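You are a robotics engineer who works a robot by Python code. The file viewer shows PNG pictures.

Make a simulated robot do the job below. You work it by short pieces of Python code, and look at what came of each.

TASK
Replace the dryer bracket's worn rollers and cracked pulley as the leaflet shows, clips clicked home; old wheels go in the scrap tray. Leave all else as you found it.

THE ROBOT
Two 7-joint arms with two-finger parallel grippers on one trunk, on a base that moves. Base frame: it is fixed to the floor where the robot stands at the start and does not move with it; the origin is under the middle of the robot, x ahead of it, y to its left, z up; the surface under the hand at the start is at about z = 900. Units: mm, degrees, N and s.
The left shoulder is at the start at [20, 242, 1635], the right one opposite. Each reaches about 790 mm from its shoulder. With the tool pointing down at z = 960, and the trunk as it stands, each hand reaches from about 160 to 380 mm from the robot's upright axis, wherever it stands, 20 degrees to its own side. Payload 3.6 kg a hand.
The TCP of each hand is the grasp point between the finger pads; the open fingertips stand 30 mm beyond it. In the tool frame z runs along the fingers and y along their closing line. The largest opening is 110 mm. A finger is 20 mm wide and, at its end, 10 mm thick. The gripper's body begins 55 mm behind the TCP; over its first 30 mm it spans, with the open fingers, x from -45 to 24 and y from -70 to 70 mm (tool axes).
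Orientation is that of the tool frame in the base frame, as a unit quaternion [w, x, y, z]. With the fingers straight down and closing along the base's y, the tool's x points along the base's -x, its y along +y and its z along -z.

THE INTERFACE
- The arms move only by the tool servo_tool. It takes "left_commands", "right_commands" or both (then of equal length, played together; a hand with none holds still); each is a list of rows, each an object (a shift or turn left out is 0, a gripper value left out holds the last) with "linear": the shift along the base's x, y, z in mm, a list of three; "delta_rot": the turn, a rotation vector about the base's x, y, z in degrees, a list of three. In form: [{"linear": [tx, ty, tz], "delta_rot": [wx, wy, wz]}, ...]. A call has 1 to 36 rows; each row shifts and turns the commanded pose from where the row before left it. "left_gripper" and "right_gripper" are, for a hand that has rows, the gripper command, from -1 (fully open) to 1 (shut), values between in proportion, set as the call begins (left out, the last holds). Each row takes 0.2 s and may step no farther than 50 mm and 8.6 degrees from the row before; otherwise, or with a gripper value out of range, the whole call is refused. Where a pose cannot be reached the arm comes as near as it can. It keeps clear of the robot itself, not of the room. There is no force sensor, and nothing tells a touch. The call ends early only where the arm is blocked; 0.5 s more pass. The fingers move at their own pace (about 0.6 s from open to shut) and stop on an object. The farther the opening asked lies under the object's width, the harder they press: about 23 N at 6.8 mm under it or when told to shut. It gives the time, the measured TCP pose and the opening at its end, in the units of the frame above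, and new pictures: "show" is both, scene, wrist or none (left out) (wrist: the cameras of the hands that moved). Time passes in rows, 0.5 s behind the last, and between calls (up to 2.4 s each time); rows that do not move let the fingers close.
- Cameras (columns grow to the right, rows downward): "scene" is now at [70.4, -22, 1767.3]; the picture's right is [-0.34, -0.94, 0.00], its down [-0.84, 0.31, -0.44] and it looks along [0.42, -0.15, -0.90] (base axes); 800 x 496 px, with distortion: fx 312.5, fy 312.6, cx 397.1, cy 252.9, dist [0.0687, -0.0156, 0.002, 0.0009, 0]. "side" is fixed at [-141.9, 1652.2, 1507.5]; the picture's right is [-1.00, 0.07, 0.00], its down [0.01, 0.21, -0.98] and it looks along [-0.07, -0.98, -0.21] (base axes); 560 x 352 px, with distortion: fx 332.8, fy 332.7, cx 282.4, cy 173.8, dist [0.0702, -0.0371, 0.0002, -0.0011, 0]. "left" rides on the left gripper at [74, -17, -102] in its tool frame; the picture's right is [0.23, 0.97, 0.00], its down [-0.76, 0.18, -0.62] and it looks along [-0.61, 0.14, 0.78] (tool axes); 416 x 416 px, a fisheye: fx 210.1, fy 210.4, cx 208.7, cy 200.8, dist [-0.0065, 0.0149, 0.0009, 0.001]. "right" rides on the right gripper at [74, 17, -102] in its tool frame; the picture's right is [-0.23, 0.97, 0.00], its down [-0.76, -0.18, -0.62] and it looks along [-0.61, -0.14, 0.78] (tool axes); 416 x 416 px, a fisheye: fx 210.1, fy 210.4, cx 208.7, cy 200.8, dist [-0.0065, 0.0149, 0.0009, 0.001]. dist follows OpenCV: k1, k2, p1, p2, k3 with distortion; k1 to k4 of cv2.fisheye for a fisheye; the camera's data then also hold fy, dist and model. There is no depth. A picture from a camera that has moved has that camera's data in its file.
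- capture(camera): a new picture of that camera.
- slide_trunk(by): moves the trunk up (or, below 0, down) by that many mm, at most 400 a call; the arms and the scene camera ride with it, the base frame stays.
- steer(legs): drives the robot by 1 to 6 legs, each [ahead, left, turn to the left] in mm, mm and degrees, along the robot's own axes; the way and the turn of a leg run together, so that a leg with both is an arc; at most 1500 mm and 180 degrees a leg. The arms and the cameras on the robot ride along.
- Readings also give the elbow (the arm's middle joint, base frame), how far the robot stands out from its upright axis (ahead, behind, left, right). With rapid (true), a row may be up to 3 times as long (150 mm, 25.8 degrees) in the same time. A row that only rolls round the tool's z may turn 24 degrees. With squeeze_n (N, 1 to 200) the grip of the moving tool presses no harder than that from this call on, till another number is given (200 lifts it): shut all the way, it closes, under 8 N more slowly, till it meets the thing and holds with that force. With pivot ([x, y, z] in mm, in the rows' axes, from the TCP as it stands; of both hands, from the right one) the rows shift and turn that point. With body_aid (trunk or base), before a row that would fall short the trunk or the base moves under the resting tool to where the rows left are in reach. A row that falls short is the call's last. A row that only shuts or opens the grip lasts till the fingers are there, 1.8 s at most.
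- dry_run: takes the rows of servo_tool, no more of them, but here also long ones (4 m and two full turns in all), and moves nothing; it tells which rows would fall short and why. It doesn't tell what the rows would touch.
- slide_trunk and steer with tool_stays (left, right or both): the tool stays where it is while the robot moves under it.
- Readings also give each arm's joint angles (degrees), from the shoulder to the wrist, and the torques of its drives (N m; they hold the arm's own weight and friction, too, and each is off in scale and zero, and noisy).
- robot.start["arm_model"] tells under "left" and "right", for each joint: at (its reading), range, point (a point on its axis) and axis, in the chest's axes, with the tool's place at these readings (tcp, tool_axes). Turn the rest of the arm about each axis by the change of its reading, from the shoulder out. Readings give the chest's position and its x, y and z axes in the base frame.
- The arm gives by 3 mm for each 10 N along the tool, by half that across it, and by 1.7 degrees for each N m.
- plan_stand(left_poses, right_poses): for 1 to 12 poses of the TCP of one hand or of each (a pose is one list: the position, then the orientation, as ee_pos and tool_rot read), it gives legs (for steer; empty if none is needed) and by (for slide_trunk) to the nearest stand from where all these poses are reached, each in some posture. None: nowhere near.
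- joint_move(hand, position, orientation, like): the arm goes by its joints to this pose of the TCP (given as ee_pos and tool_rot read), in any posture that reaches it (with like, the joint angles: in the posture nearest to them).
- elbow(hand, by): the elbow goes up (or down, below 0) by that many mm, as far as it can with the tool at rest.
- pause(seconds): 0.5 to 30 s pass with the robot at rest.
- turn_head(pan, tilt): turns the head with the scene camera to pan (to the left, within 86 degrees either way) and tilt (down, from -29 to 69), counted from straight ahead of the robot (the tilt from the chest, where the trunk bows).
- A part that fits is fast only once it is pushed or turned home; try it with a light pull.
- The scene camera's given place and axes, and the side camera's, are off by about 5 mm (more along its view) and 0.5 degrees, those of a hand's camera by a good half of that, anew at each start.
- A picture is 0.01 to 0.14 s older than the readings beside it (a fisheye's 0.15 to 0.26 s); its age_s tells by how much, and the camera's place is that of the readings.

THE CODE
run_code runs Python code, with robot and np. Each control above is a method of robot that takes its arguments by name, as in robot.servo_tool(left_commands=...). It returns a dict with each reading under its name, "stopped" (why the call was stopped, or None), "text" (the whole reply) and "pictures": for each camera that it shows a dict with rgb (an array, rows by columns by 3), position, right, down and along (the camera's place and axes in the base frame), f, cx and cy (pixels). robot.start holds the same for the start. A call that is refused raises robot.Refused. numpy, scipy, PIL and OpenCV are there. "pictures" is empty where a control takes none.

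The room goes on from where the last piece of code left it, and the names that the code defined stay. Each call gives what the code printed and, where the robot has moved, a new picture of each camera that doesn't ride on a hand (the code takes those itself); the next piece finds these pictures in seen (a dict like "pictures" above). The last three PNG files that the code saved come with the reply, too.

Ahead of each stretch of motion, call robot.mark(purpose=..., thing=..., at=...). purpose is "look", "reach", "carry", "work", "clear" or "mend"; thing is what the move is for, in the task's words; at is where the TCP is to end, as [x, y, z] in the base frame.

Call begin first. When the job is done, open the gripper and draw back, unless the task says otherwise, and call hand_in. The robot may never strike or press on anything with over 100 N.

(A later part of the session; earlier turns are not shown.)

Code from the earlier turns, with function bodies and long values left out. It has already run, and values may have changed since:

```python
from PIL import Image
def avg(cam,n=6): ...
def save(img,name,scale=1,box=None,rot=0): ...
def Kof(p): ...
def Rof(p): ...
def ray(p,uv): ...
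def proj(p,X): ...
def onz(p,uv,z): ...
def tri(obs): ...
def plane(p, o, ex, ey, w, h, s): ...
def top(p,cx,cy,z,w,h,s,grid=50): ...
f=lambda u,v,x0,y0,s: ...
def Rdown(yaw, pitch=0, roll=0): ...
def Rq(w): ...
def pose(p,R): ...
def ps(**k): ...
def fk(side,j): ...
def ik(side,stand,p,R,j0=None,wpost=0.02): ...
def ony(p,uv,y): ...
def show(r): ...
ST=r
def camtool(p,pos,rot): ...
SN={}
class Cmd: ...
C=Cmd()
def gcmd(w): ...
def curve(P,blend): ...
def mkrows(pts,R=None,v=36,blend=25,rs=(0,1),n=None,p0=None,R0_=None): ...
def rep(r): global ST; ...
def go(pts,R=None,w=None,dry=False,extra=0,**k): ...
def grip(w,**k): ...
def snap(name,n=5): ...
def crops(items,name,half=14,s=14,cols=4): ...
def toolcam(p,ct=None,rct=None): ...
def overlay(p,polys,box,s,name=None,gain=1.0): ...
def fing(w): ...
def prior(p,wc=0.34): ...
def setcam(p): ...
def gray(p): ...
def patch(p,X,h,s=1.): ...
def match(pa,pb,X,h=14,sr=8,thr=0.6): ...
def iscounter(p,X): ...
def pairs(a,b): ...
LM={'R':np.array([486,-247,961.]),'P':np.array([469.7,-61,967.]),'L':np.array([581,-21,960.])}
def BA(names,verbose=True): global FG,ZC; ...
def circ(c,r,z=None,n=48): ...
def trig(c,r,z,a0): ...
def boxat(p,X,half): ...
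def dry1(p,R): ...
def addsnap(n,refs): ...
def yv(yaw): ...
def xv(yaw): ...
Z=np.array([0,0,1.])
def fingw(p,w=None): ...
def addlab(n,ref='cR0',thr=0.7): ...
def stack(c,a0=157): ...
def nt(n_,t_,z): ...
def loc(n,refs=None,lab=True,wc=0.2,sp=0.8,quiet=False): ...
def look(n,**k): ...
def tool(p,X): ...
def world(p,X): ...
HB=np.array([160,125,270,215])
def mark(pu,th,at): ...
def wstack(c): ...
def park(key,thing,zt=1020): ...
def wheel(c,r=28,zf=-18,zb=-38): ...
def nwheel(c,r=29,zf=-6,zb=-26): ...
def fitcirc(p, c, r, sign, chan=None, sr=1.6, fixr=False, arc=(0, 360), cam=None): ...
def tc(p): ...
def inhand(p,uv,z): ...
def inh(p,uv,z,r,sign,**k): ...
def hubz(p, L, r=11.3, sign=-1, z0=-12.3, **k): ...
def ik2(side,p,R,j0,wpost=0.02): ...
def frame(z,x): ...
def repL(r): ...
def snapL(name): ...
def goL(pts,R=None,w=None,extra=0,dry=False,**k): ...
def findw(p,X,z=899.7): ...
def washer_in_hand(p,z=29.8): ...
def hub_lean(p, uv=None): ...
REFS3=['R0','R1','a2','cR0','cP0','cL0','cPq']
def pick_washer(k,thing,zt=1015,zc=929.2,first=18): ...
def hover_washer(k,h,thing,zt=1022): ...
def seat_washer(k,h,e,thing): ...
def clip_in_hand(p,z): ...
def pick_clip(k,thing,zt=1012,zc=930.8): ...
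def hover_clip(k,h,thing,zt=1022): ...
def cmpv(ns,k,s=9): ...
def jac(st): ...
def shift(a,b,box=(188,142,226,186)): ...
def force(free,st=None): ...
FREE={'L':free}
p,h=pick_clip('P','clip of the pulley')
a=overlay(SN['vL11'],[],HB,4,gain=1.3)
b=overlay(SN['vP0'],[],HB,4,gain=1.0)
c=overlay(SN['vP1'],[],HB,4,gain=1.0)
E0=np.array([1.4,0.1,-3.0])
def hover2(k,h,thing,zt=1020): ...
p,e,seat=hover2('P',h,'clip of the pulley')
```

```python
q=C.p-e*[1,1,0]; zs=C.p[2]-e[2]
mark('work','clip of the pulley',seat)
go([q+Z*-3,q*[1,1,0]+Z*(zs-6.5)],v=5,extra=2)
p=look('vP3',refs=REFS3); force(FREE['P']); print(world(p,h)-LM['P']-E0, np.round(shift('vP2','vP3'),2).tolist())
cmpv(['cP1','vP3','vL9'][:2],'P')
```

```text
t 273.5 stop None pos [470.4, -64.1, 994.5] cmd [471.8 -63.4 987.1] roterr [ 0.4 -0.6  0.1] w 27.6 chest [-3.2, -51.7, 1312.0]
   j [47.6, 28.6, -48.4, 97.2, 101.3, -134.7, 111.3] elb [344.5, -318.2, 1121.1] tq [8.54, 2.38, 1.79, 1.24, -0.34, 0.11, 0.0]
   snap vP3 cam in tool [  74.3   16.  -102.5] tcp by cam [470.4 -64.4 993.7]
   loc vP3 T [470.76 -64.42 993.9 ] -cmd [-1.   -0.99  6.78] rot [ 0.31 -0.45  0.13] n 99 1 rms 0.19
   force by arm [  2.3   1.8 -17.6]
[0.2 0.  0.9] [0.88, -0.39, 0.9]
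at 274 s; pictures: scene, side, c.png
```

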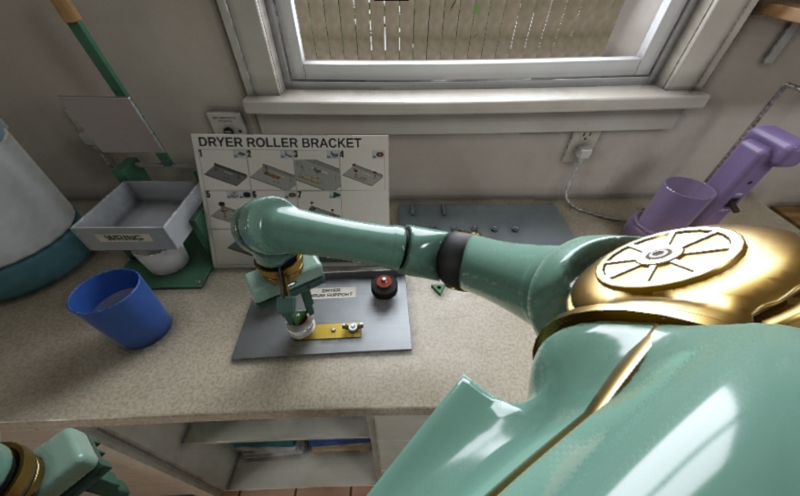

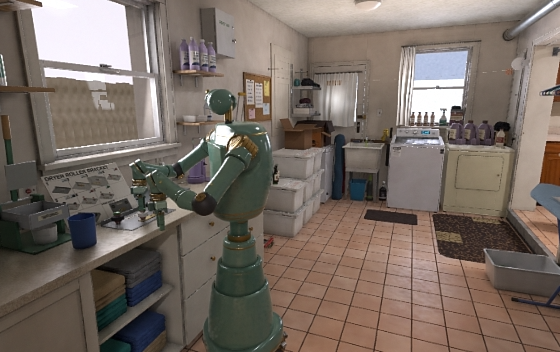

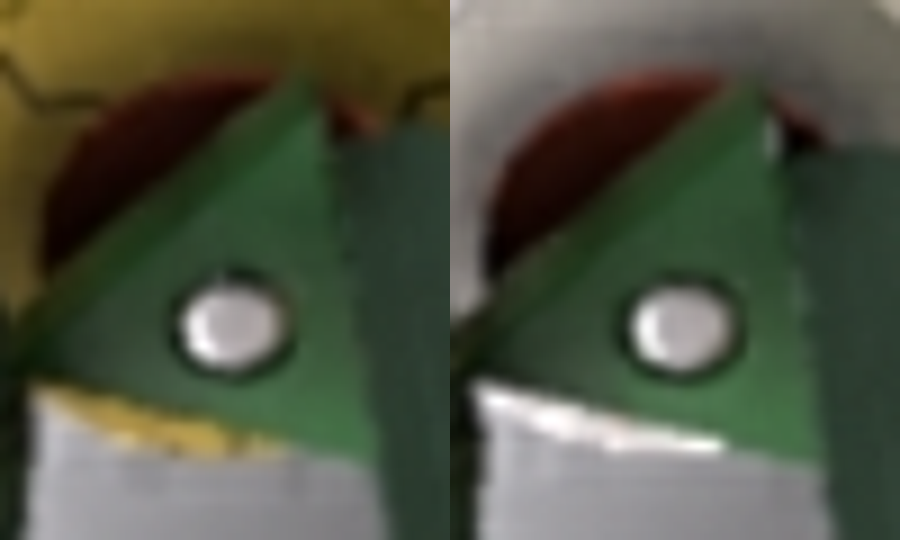

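```python
go([C.p*[1,1,0]+Z*996.2],v=5,extra=2)
p=look('vP4',refs=REFS3); force(FREE['P']); print(world(p,h)-LM['P']-E0, np.round(shift('vP3','vP4'),2).tolist())
cmpv(['cP1','vP3','vP4'],'P')
```

```text
t 274.6 stop None pos [470.5, -64.1, 994.6] cmd [471.8 -63.4 996.2] roterr [ 0.1 -0.3  0.1] w 27.6 chest [-1.6, -49.3, 1311.4]
   j [47.9, 28.8, -48.9, 97.6, 101.8, -134.8, 111.9] elb [340.5, -319.1, 1123.5] tq [18.34, 1.19, 6.4, 4.72, -0.28, -0.17, 0.02]
   snap vP4 cam in tool [  73.8   16.4 -101.8] tcp by cam [471.  -63.9 993.1]
   loc vP4 T [470.82 -64.31 994.09] -cmd [-0.94 -0.87 -2.11] rot [ 0.11 -0.3   0.12] n 93 1 rms 0.19
   force by arm [2.  0.8 3.4]
[0.2 0.  1.1] [0.99, -0.01, -0.1]
at 275 s; pictures: scene, side, c.png
```

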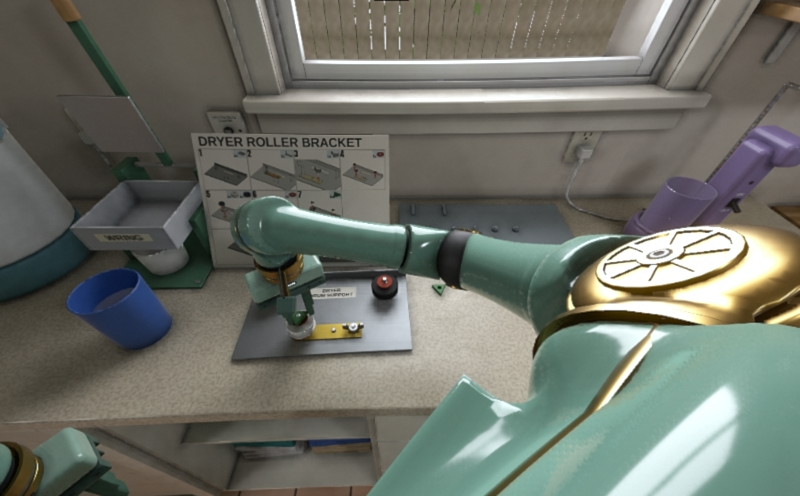

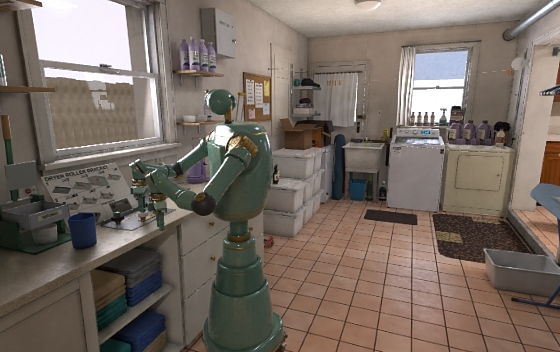

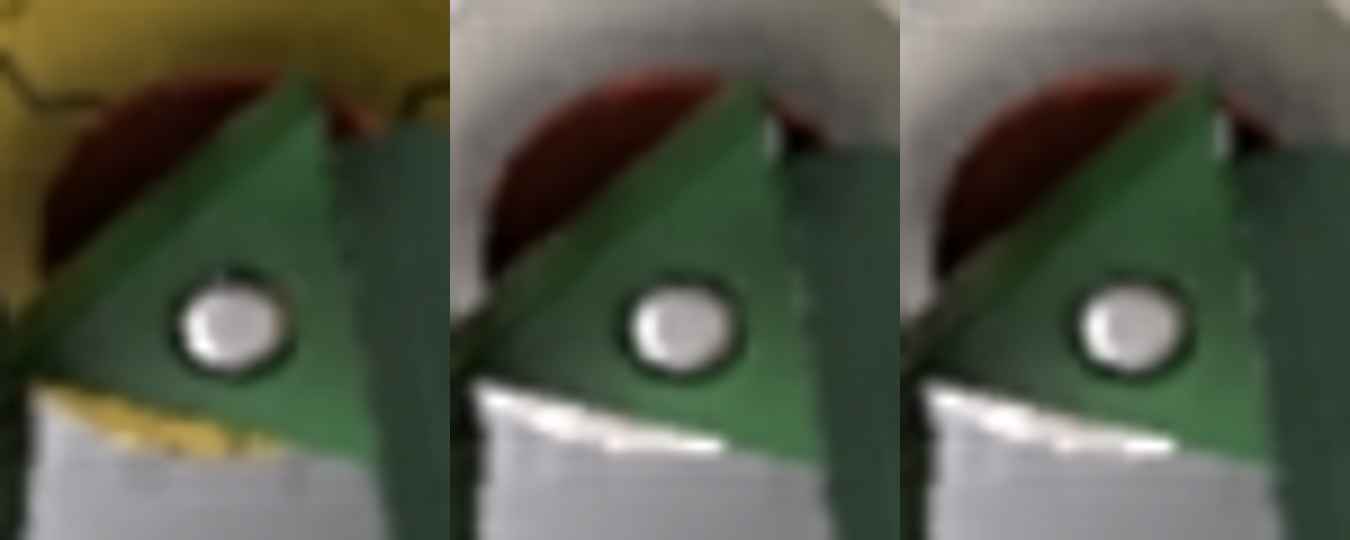

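```python
mark('clear','clip of the pulley',C.p*[1,1,0]+Z*1018)
grip(44)
p=look('vP5',refs=REFS3); force(FREE['P'])
a=overlay(SN['vP5'],[],HB,4,gain=1.1)
popped=p['T'][2]-SN['vP4']['T'][2]; print('hand rose on release by',popped)
if popped>0.8:
    p,h=pick_clip('R','clip of the right roller',zt=1018)
    print(h,ST['right_gripper_width'])
    b=overlay(SN['vR0'],[],HB,4,gain=1.0); c=overlay(SN['vR1'],[],HB,4,gain=1.0)
    a=np.hstack([a,b,c])
Image.fromarray(a).save('c.png')
```

```text
t 275.3 stop None pos [469.7, -64.4, 997.6] cmd [471.8 -63.4 996.2] roterr [ 0.1 -0.3  0.1] w 44.4 chest [-1.6, -49.3, 1311.6]
   j [48.2, 28.9, -49.0, 97.7, 102.2, -135.0, 112.2] elb [348.9, -318.1, 1121.1] tq [15.16, 2.13, 5.25, 4.47, 0.0, -0.04, 0.05]
   snap vP5 cam in tool [  72.4   16.5 -102.6] tcp by cam [471.6 -63.9 996.9]
   loc vP5 T [471.56 -64.17 996.2 ] -cmd [-0.2  -0.73 -0.  ] rot [ 0.17 -0.33  0.11] n 98 1 rms 0.14
   force by arm [-0.8 -0.9  0.1]
hand rose on release by 2.1040871546124436
t 278.4 stop None pos [452.4, -368.8, 948.9] cmd [ 454.3 -368.3  948.8] roterr [ 0.1 -0.3  0.1] w 44.4 chest [-1.8, -49.5, 1311.0]
   j [-2.3, 66.2, -7.7, 107.4, 94.7, -101.9, 64.0] elb [215.2, -530.5, 1180.2] tq [7.43, 11.5, 5.88, 3.39, -0.11, -0.02, 0.03]
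   snap vR0 cam in tool [  73.5   15.7 -102. ] tcp by cam [ 453.3 -369.3  947.6]
   loc vR0 T [ 453.78 -369.4   948.04] -cmd [-0.49 -1.11 -0.76] rot [ 0.13 -0.24  0.12] n 136 2 rms 0.14
   clip [ 453.6 -364.5  904.6] 4.946234847840968 0.05047132293785181
t 279.3 stop None pos [453.3, -368.1, 930.7] cmd [ 454.5 -367.5  930.8] roterr [ 0.1 -0.3  0.1] w 44.4 chest [-1.7, -49.5, 1311.0]
   j [-1.9, 63.9, -9.0, 105.5, 91.9, -100.7, 62.3] elb [210.4, -525.2, 1166.4] tq [7.57, 11.72, 5.94, 3.7, -0.19, 0.02, 0.03]
t 279.8 stop None pos [453.8, -368.0, 931.1] cmd [ 454.5 -367.5  930.8] roterr [ 0.1 -0.3  0.1] w 27.5 chest [-1.8, -49.5, 1311.0]
   j [-1.7, 63.9, -9.1, 105.4, 92.0, -100.8, 62.3] elb [211.6, -526.3, 1164.8] tq [8.21, 11.15, 5.22, 3.16, -0.07, 0.0, -0.04]
   snap vR1 cam in tool [  74.6   16.3 -102.4] tcp by cam [ 453.6 -368.   930.2]
   loc vR1 T [ 453.6  -368.44  931.33] -cmd [-0.9  -0.93  0.53] rot [ 0.09 -0.25  0.13] n 108 0 rms 0.12
   clip in hand [-0.7   4.07 26.73] r 5.03 e 0.07 far edge [-0.7   4.03 26.73]
[-0.7  4.1 26.7] 27.5
at 280 s; pictures: scene, side, c.png
```

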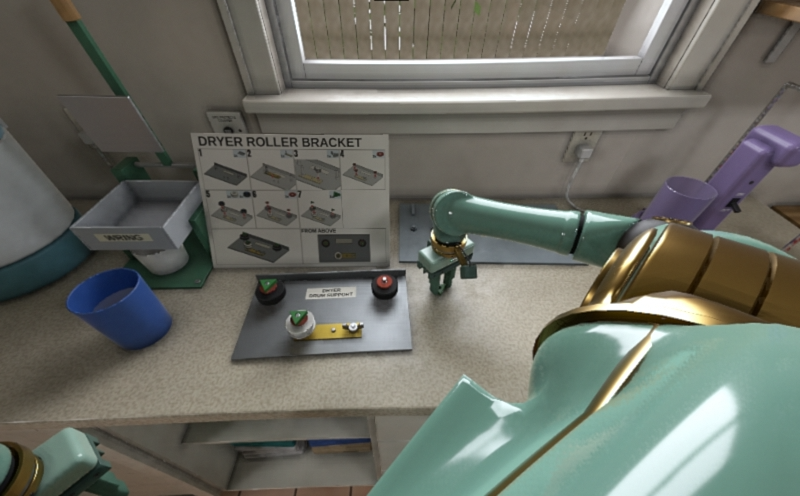

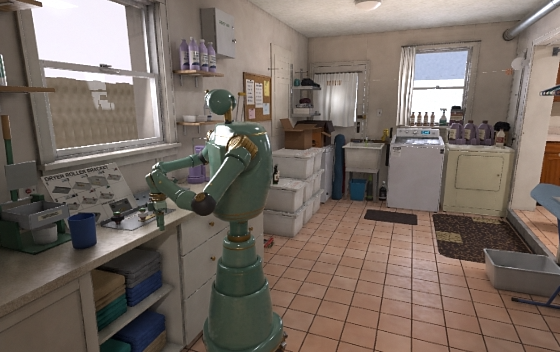

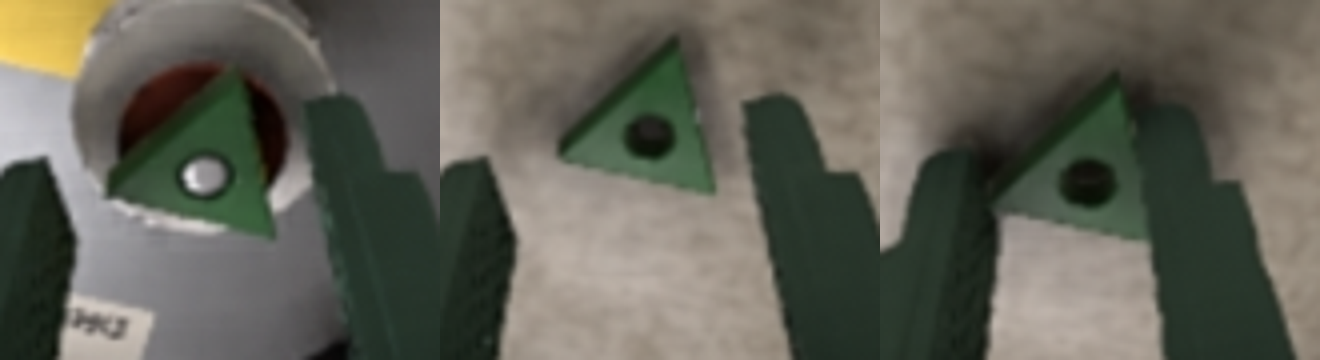

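```python
p,e,seat=hover2('R',h,'clip of the right roller',zt=1014)
FREE['R']=np.mean([SN[n]['st']['right_joint torques'] for n in ['uR2','uR3','uR4','vR2','k3']],axis=0); force(FREE['R'])
overlay(p,[(LM['R'][None],(255,0,0)),(circ(LM['R'],4.75),(255,255,0))],HB,6,'c.png',gain=1.2);
```

```text
t 281.7 stop None pos [485.4, -249.1, 1001.6] cmd [ 487.9 -247.  1002. ] roterr [-0.1 -0.1  0.1] w 27.5 chest [-1.9, -49.6, 1311.7]
   j [31.3, 54.4, -30.5, 107.4, 105.2, -126.0, 90.1] elb [293.1, -462.5, 1149.0] tq [11.4, 8.26, 5.89, 3.71, -0.07, 0.06, -0.03]
   snap vR2 cam in tool [  73.3   16.2 -103.8] tcp by cam [ 486.4 -249.1 1002.1]
   loc vR2 T [ 486.5  -249.1  1001.02] -cmd [-1.35 -2.06 -0.97] rot [-0.08 -0.12  0.13] n 137 4 rms 0.13
   clip in hand [-0.43  4.01 26.73] r 5.13 e 0.09 far edge [-0.46  3.97 26.73]
hole - seat [-0.3 -1.9 13. ] seat T [ 486.6 -247.3  988. ]
   force by arm [ 0.1 -0.1  0.1]
at 282 s; pictures: scene, side, c.png
```

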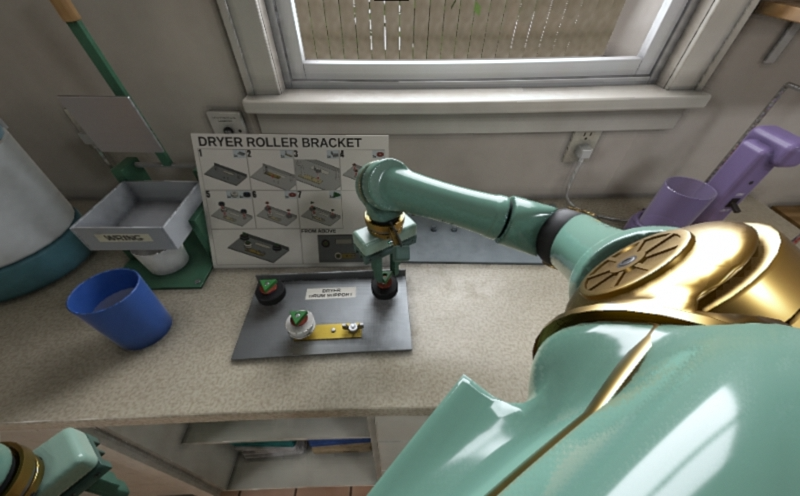

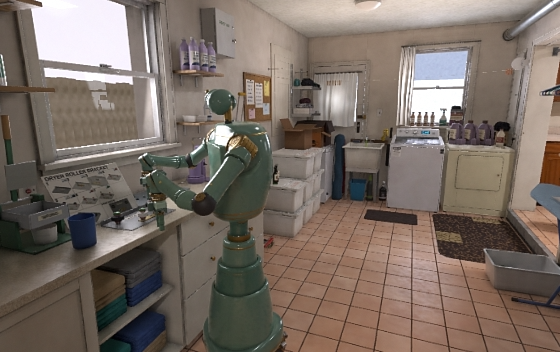

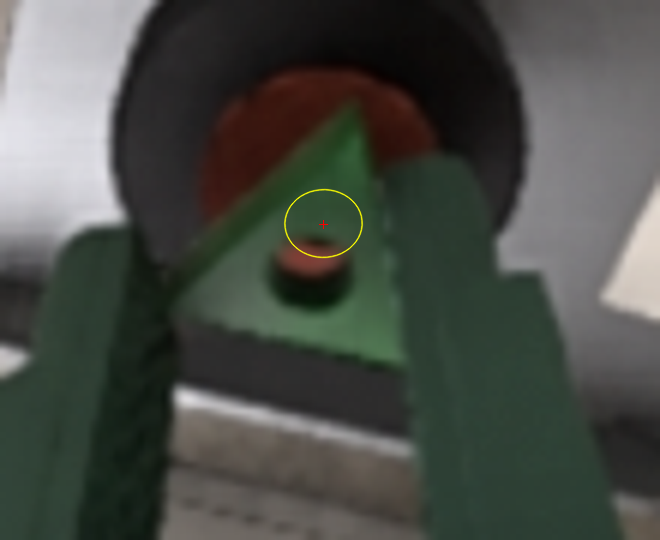

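```python
go([C.p+[0.1,1.5,-3.0]],v=5,extra=2)
p=look('vR3',refs=REFS3); h2=clip_in_hand(p,h[2]); e=world(p,h2)-LM['R']-E0; print('hole - seat',e)
```

```text
t 282.4 stop None pos [487.5, -246.5, 998.9] cmd [ 488.  -245.5  999. ] roterr [-0.1 -0.1  0.1] w 27.5 chest [-1.8, -49.5, 1311.6]
   j [31.2, 53.9, -30.7, 107.0, 104.4, -125.7, 89.8] elb [291.8, -458.4, 1148.2] tq [11.2, 8.06, 5.97, 3.72, -0.02, -0.04, 0.0]
   snap vR3 cam in tool [  75.9   15.8 -101.1] tcp by cam [ 486.  -247.2  996.7]
   loc vR3 T [ 486.66 -246.86  998.15] -cmd [-1.29 -1.31 -0.83] rot [-0.04 -0.13  0.11] n 138 4 rms 0.14
   clip in hand [-0.64  3.94 26.73] r 4.98 e 0.07 far edge [-0.63  3.94 26.73]
hole - seat [ 0.1  0.3 10.2]
at 282 s; pictures: scene, side
```

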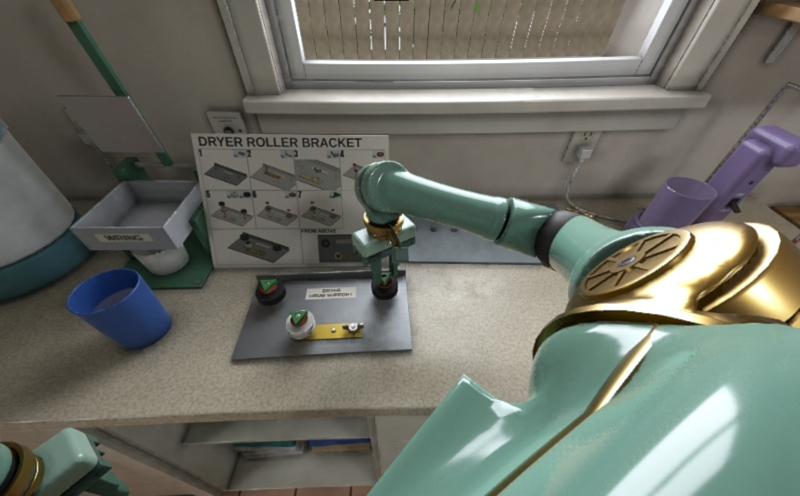

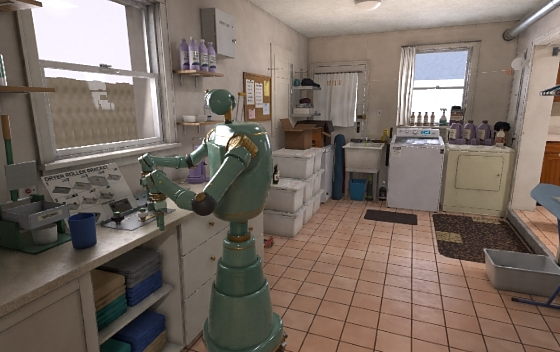

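```python
q=C.p-e*[1,1,0]+[-0.2,-0.1,0]; zs=C.p[2]-e[2]
mark('work','clip of the right roller',seat)
go([q*[1,1,0]+Z*(zs-6.5)],v=5,extra=2)
p=look('vR4',refs=REFS3); force(FREE['R']); print(world(p,h)-LM['R']-E0)
cmpv(['cR1','vR4'],'R')
```

```text
t 283.9 stop None pos [486.5, -246.7, 989.8] cmd [ 487.6 -246.   982.3] roterr [ 0.  -0.5  0.2] w 27.5 chest [-2.8, -50.4, 1311.5]
   j [30.0, 53.2, -30.2, 106.2, 102.1, -124.1, 87.8] elb [288.0, -457.4, 1144.1] tq [5.75, 5.67, 1.66, 1.37, -0.19, 0.32, 0.13]
   snap vR4 cam in tool [  74.4   17.3 -102.6] tcp by cam [ 486.3 -245.7  989.1]
   loc vR4 T [ 486.   -247.3   989.51] -cmd [-1.64 -1.33  7.19] rot [ 0.05 -0.36  0.29] n 132 4 rms 0.12
   force by arm [  2.4   1.9 -17.4]
[-0.4  0.1  1.5]
at 284 s; pictures: scene, side, c.png
```

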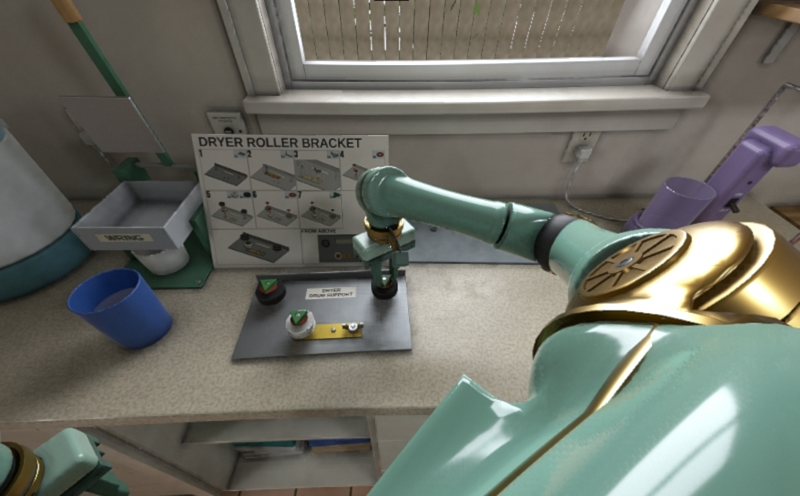

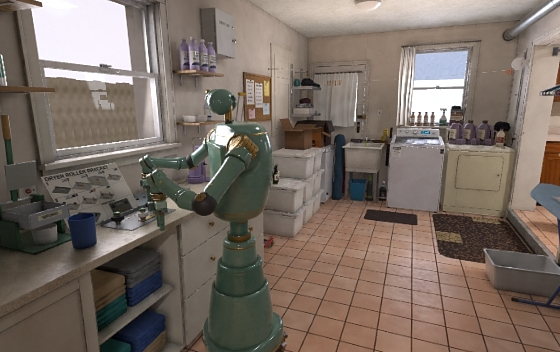

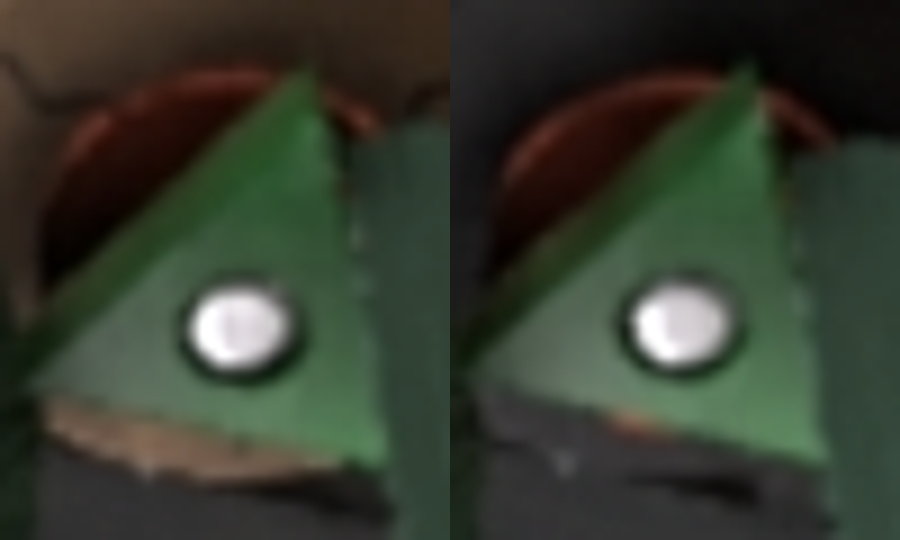

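```python
go([C.p*[1,1,0]+Z*992.1],v=5,extra=2)
p=look('vR5',refs=REFS3); force(FREE['R']); print(world(p,h)-LM['R']-E0, np.round(shift('vR4','vR5'),2).tolist())
cmpv(['cR1','vR4','vR5'],'R')
```

```text
t 285.0 stop None pos [487.3, -246.7, 991.7] cmd [ 487.6 -246.   992.1] roterr [-0.1 -0.   0.1] w 27.4 chest [-1.7, -49.7, 1311.8]
   j [30.9, 53.5, -31.0, 106.4, 103.3, -124.8, 88.9] elb [291.3, -455.8, 1147.6] tq [12.98, 6.9, 6.29, 4.07, -0.05, 0.23, 0.01]
   snap vR5 cam in tool [  73.2   17.3 -101.8] tcp by cam [ 488.3 -245.6  990.2]
   loc vR5 T [ 486.68 -246.75  991.77] -cmd [-0.96 -0.77 -0.33] rot [-0.11 -0.02  0.15] n 133 4 rms 0.13
   force by arm [1.8 2.  0.9]
[0.1 0.5 3.8] [0.97, -0.16, -0.34]
at 285 s; pictures: scene, side, c.png
```

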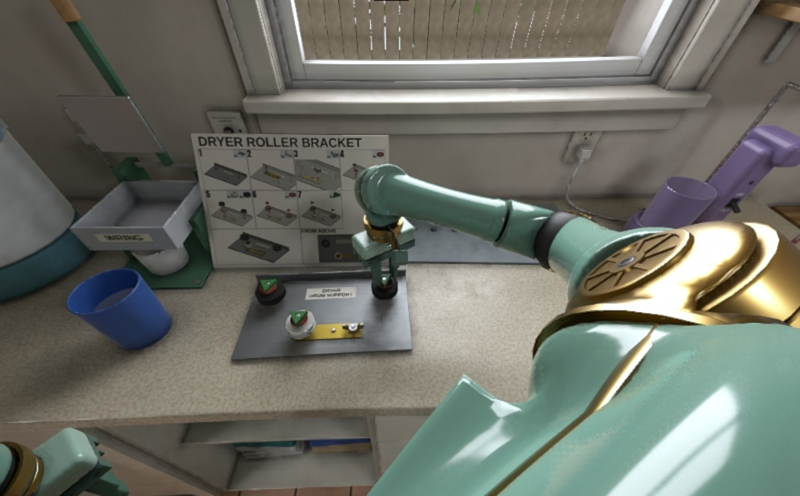

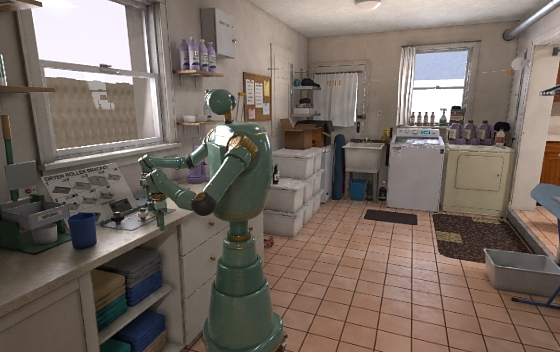

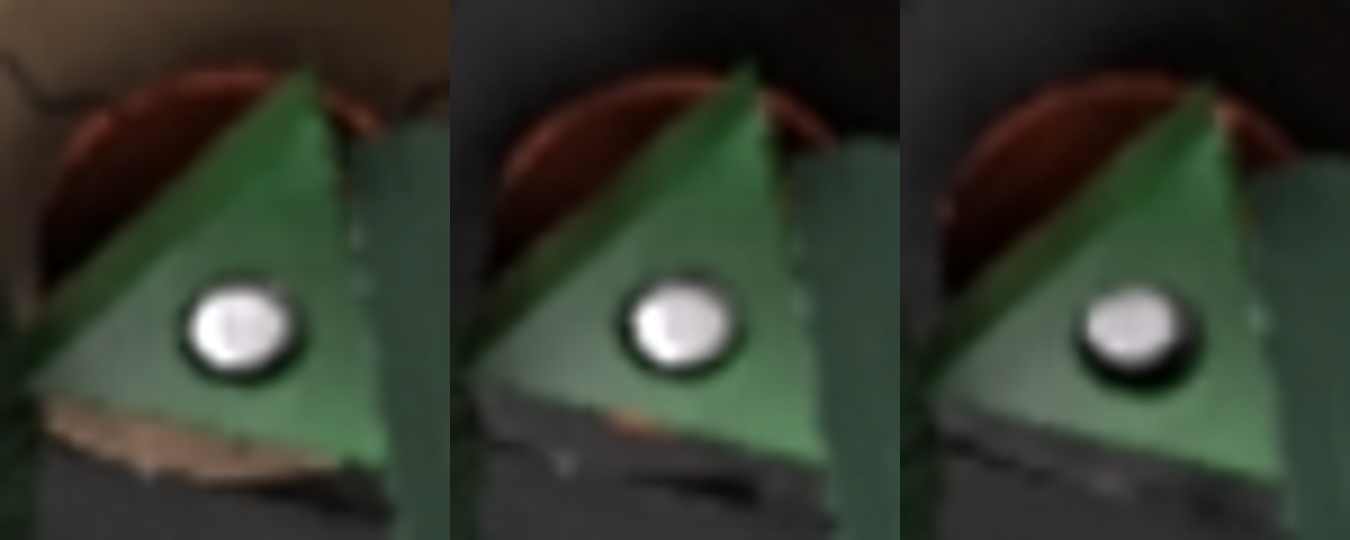

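```python
def crop(n,X,half=30,s=7,gain=1.3,polys=[]):
    q=SN[n]; uv=proj(q,np.array(X)[None])[0]; b=(int(uv[0])-half,int(uv[1])-half,int(uv[0])+half,int(uv[1])+half)
    return overlay(q,polys,b,s,gain=gain)
for n in SN:
    q=SN[n]
    uv=proj(q,(LM['R']-Z*15)[None])[0]; d=LM['R']-q['position']
    if 20<uv[0]<396 and 20<uv[1]<396 and np.linalg.norm(d)<260: print(n,uv.round(),round(float(np.linalg.norm(d))),'elev',round(float(np.degrees(np.arctan2(-d[2],np.hypot(d[0],d[1]))))))
```

```text
a0 [212. 139.] 198 elev 66
a1 [211. 138.] 198 elev 67
a2 [212. 139.] 197 elev 66
cR0 [213. 162.] 144 elev 59
cR1 [211. 162.] 145 elev 59
cR2 [212. 158.] 151 elev 60
cRp [377. 231.] 171 elev 23
cRq [376. 231.] 171 elev 23
wR0 [206. 155.] 156 elev 61
wR1 [206. 168.] 139 elev 57
wR2 [207. 156.] 156 elev 61
wR3 [207. 156.] 156 elev 61
wRp [323. 281.] 203 elev 19
wRq [323. 282.] 203 elev 19
cP0 [ 55. 186.] 257 elev 36
cP1 [ 44. 197.] 246 elev 32
cP2 [ 52. 186.] 258 elev 35
wP0 [ 49. 190.] 258 elev 34
wP1 [ 38. 200.] 247 elev 30
wP2 [ 54. 189.] 258 elev 35
wPq [364. 283.] 259 elev 15
oR0 [207. 168.] 141 elev 57
oR1 [206. 184.] 122 elev 52
oR2 [212. 146.] 170 elev 65
k2 [207. 157.] 160 elev 61
k3 [205. 164.] 148 elev 59
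k4 [206. 195.] 116 elev 48
k5 [208. 196.] 115 elev 48
nA3 [201. 140.] 160 elev 47
nA4 [204. 151.] 150 elev 43
nA5 [207. 189.] 127 elev 31
uR0 [316. 266.] 208 elev 24
uR1 [323. 281.] 207 elev 19
uR2 [205. 159.] 159 elev 60
uR3 [206. 161.] 147 elev 59
uR4 [205. 165.] 142 elev 58
uP2 [ 48. 190.] 257 elev 34
uP3 [ 43. 195.] 250 elev 32
uP4 [ 40. 199.] 247 elev 31
vP2 [ 50. 188.] 252 elev 34
vP3 [ 44. 195.] 245 elev 32
vP4 [ 44. 195.] 246 elev 32
vP5 [ 45. 194.] 247 elev 32
vR0 [366. 214.] 179 elev 28
vR1 [375. 229.] 171 elev 23
vR2 [213. 153.] 156 elev 62
vR3 [210. 155.] 153 elev 61
vR4 [211. 160.] 146 elev 59
vR5 [210. 158.] 148 elev 60
at 285 s; pictures: none, as the robot has not moved
```

```python
X=LM['R']
def ws(c,dz=-9.7): return [([c],(255,0,255)),(circ(c,16,c[2]+dz),(255,255,255))]
top=np.hstack([crop(n,X-Z*18,38,6,1.6) for n in ['cRq','vR1','vR0']])
bot=np.hstack([crop(n,X-Z*18,38,6,1.6,ws(X)) for n in ['cRq','vR1','vR0']])
Image.fromarray(np.vstack([top,bot])).save('c.png')
top=np.hstack([crop(n,X-Z*10,38,6,1.6) for n in ['wR0','uR4','vR2']])
bot=np.hstack([crop(n,X-Z*10,38,6,1.6,ws(X)) for n in ['wR0','uR4','vR2']])
Image.fromarray(np.vstack([top,bot])).save('d.png')
```

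```text
at 285 s; pictures: c.png, d.png
```

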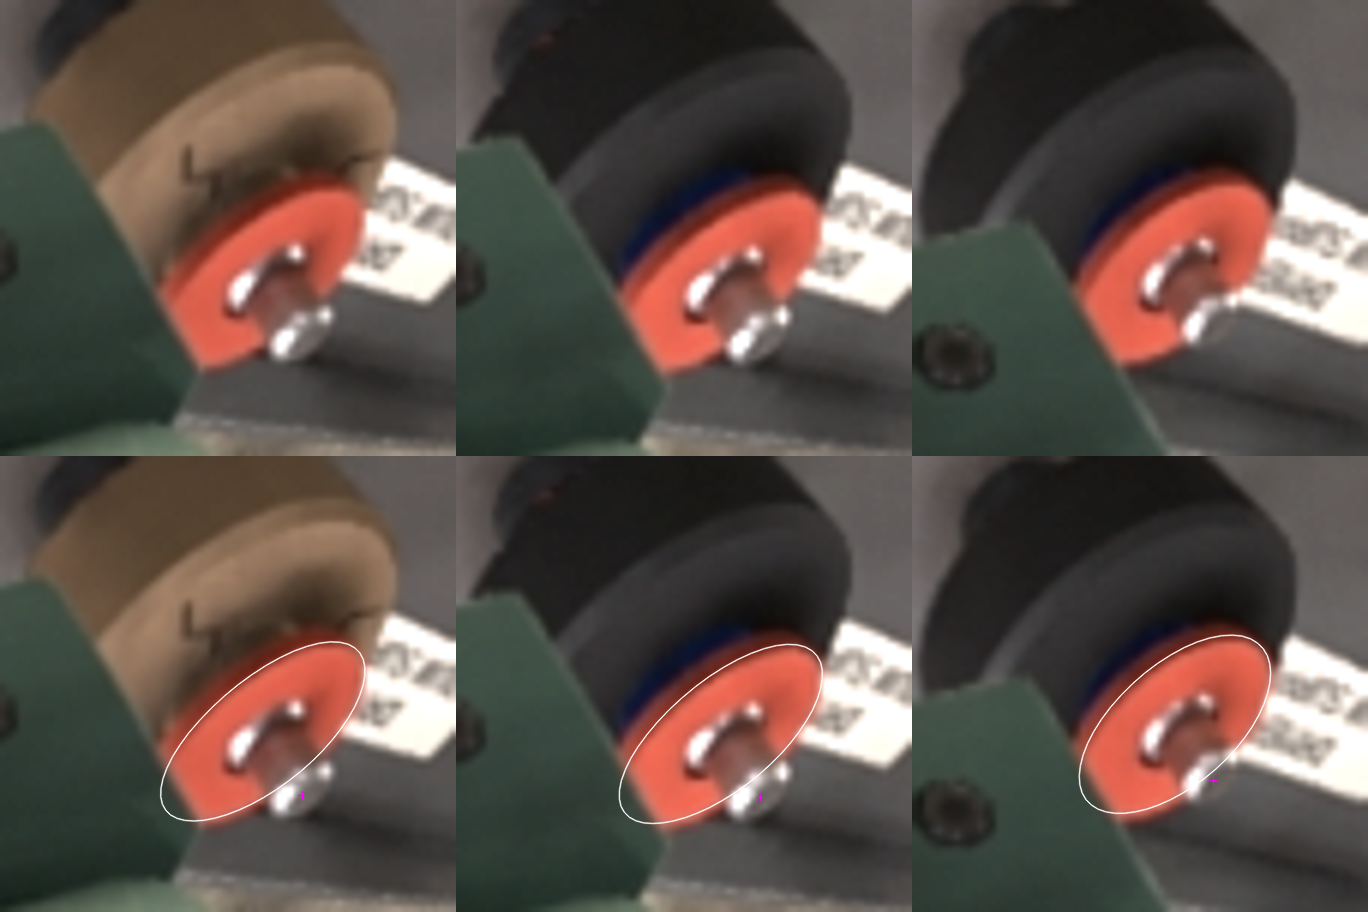

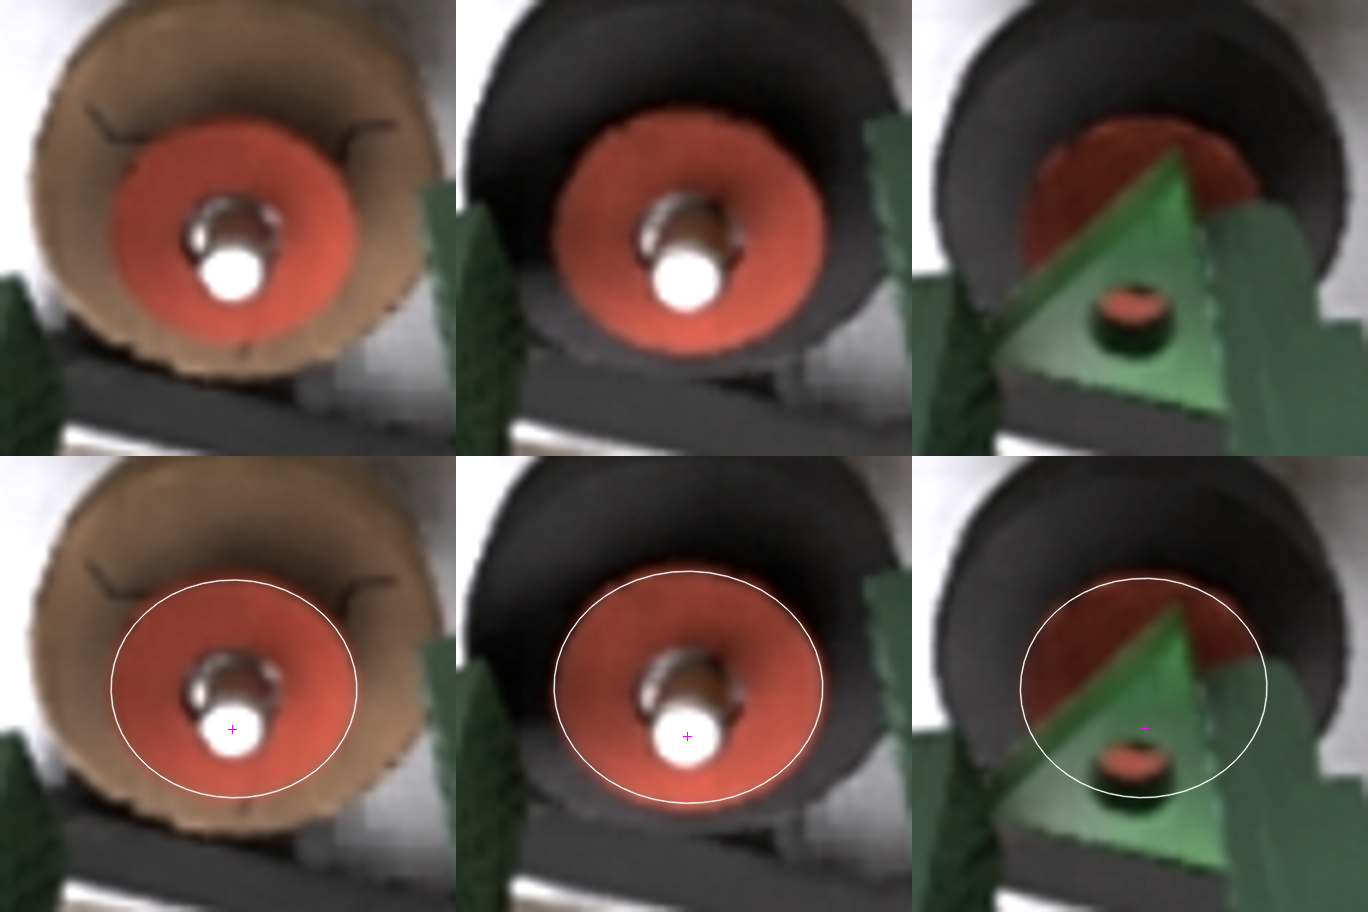

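```python
mark('work','clip of the right roller',[487.1,-246.4,989])
go([np.array([487.2,-246.4,1002.0])],v=6,extra=1)
p=look('vR6',refs=REFS3); force(FREE['R']); h2=clip_in_hand(p,h[2]); e=world(p,h2)-LM['R']-E0; print('hole - seat',e)
overlay(p,[(LM['R'][None],(255,0,0)),(circ(LM['R'],4.75),(255,255,0))],HB,6,'c.png',gain=1.2);
```

```text
t 286.1 stop None pos [486.7, -245.9, 1002.8] cmd [ 487.2 -246.4 1002. ] roterr [ 0.  -0.1  0.1] w 27.4 chest [-1.6, -49.5, 1311.8]
   j [32.2, 54.6, -31.5, 107.3, 105.4, -125.7, 90.2] elb [291.3, -459.4, 1152.0] tq [11.34, 8.1, 5.85, 3.51, -0.06, 0.01, -0.01]
   snap vR6 cam in tool [  74.1   14.2 -101.8] tcp by cam [ 487.2 -248.  1001.4]
   loc vR6 T [ 486.91 -246.43 1002.27] -cmd [-0.29 -0.03  0.27] rot [ 0.04 -0.11  0.13] n 136 4 rms 0.13
   force by arm [ 0.2 -0.2 -0.4]
   clip in hand [-0.6   4.01 26.73] r 5.12 e 0.11 far edge [-0.62  3.91 26.73]
hole - seat [ 0.3  0.9 14.3]
at 286 s; pictures: scene, side, c.png
```

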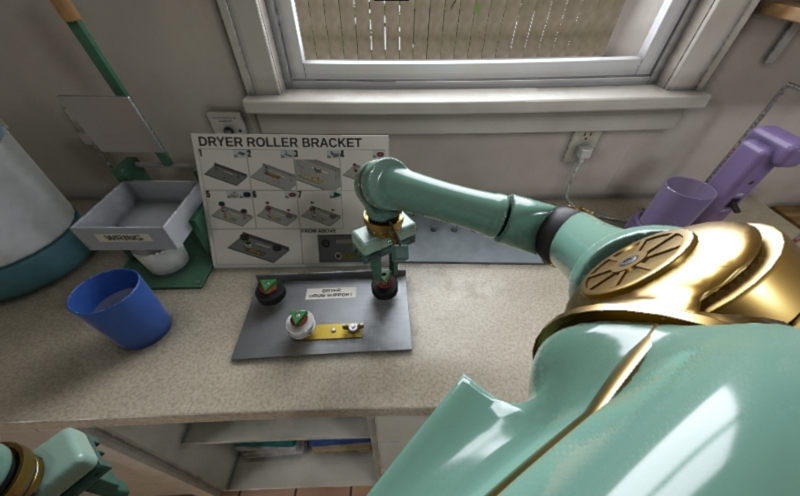

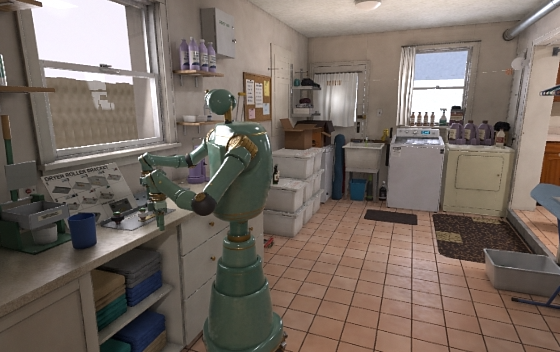

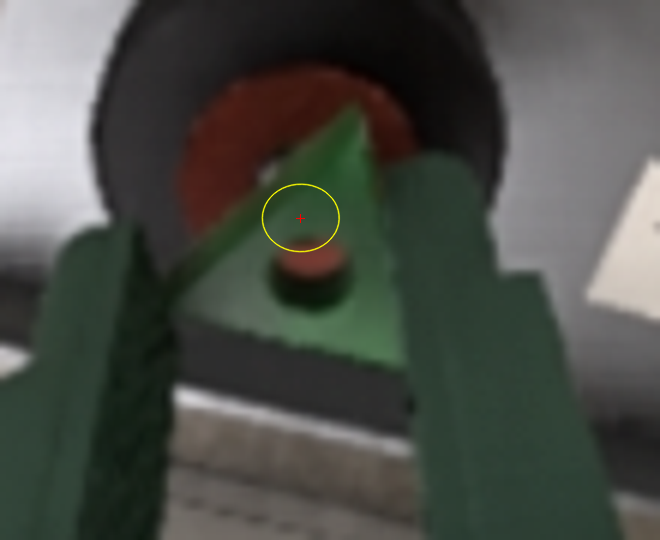

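```python
q=np.array([486.8,-246.8,0])
go([q+Z*999,q+Z*980.3],v=4,extra=3)
p=look('vR7',refs=REFS3); force(FREE['R']); print(world(p,h)-LM['R']-E0, np.round(shift('vR4','vR7'),2).tolist())
cmpv(['cR1','vR4','vR7'],'R')
```

```text
t 288.2 stop None pos [485.2, -246.8, 990.0] cmd [ 486.8 -246.8  980.3] roterr [ 0.  -0.6  0.2] w 27.8 chest [-2.6, -49.5, 1310.6]
   j [29.6, 52.9, -29.6, 106.5, 102.1, -124.7, 88.1] elb [288.7, -458.5, 1139.7] tq [4.8, 4.85, 1.33, 0.98, 0.12, 0.4, 0.08]
   snap vR7 cam in tool [  74.8   16.4 -101.5] tcp by cam [ 484.7 -246.8  988.2]
   loc vR7 T [ 485.9  -247.36  989.02] -cmd [-0.9  -0.56  8.72] rot [ 0.04 -0.52  0.23] n 133 4 rms 0.12
   force by arm [  1.6   2.4 -19. ]
[-0.4  0.   1. ] [0.99, 0.07, 0.34]
at 288 s; pictures: scene, side, c.png
```

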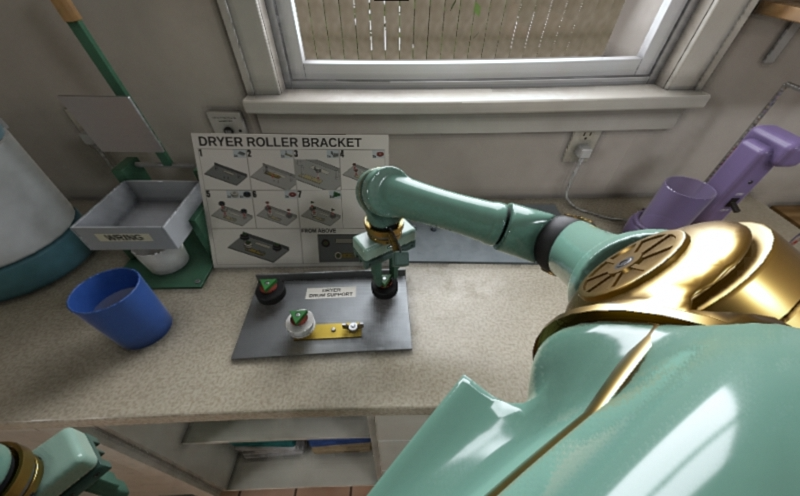

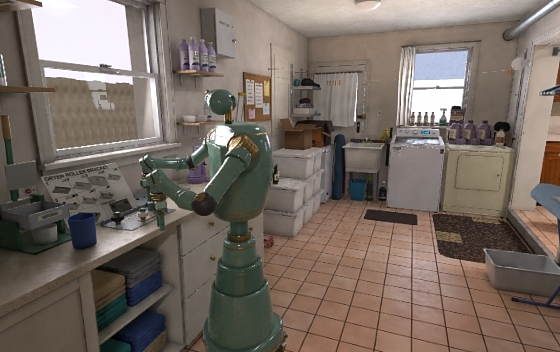

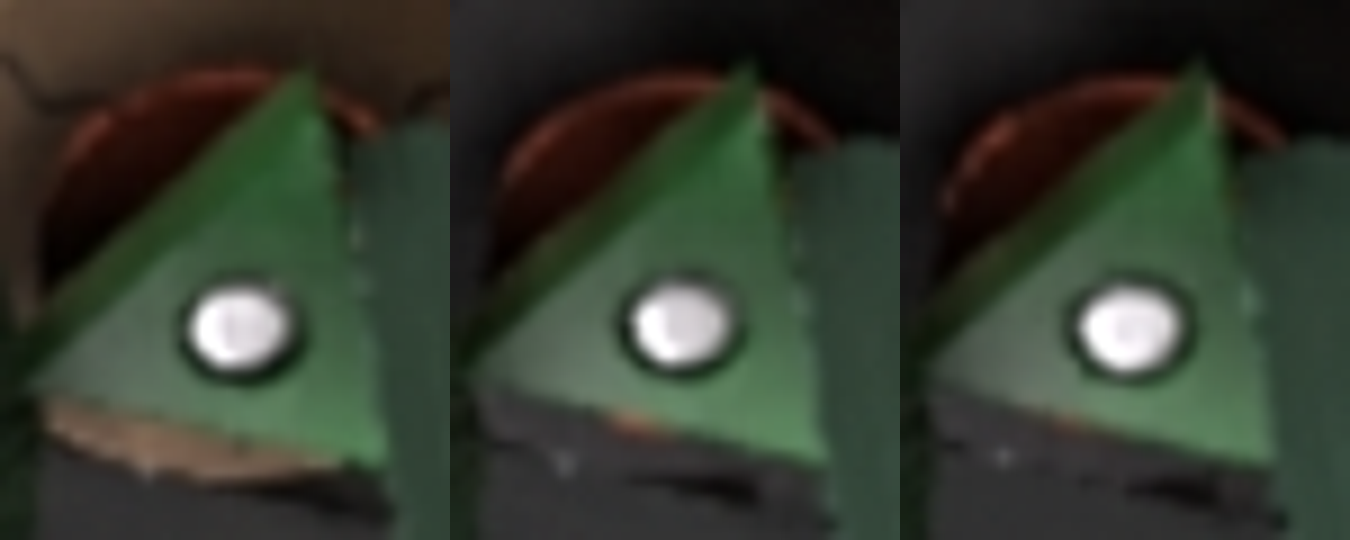

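```python
go([C.p*[1,1,0]+Z*991.2],v=3,extra=2)
p=look('vR8',refs=REFS3); force(FREE['R']); print(world(p,h)-LM['R']-E0, np.round(shift('vR7','vR8'),2).tolist())
cmpv(['vR5','vR7','vR8'],'R')
```

```text
t 289.7 stop None pos [486.0, -247.3, 991.6] cmd [ 486.8 -246.8  991.2] roterr [0.  0.  0.1] w 27.7 chest [-0.9, -48.5, 1309.3]
   j [30.1, 53.6, -30.1, 107.0, 103.3, -125.0, 89.1] elb [286.2, -459.4, 1144.7] tq [11.71, 8.36, 5.46, 3.58, 0.06, -0.23, -0.01]
   snap vR8 cam in tool [  73.9   16.5 -101. ] tcp by cam [ 486.3 -247.1  989.3]
   loc vR8 T [ 485.53 -247.38  991.67] -cmd [-1.27 -0.58  0.47] rot [ 0.07 -0.1   0.1 ] n 132 4 rms 0.13
   force by arm [-1.5 -1.4  0.4]
[-1.   0.   3.7] [0.98, 0.18, -0.27]
at 290 s; pictures: scene, side, c.png
```

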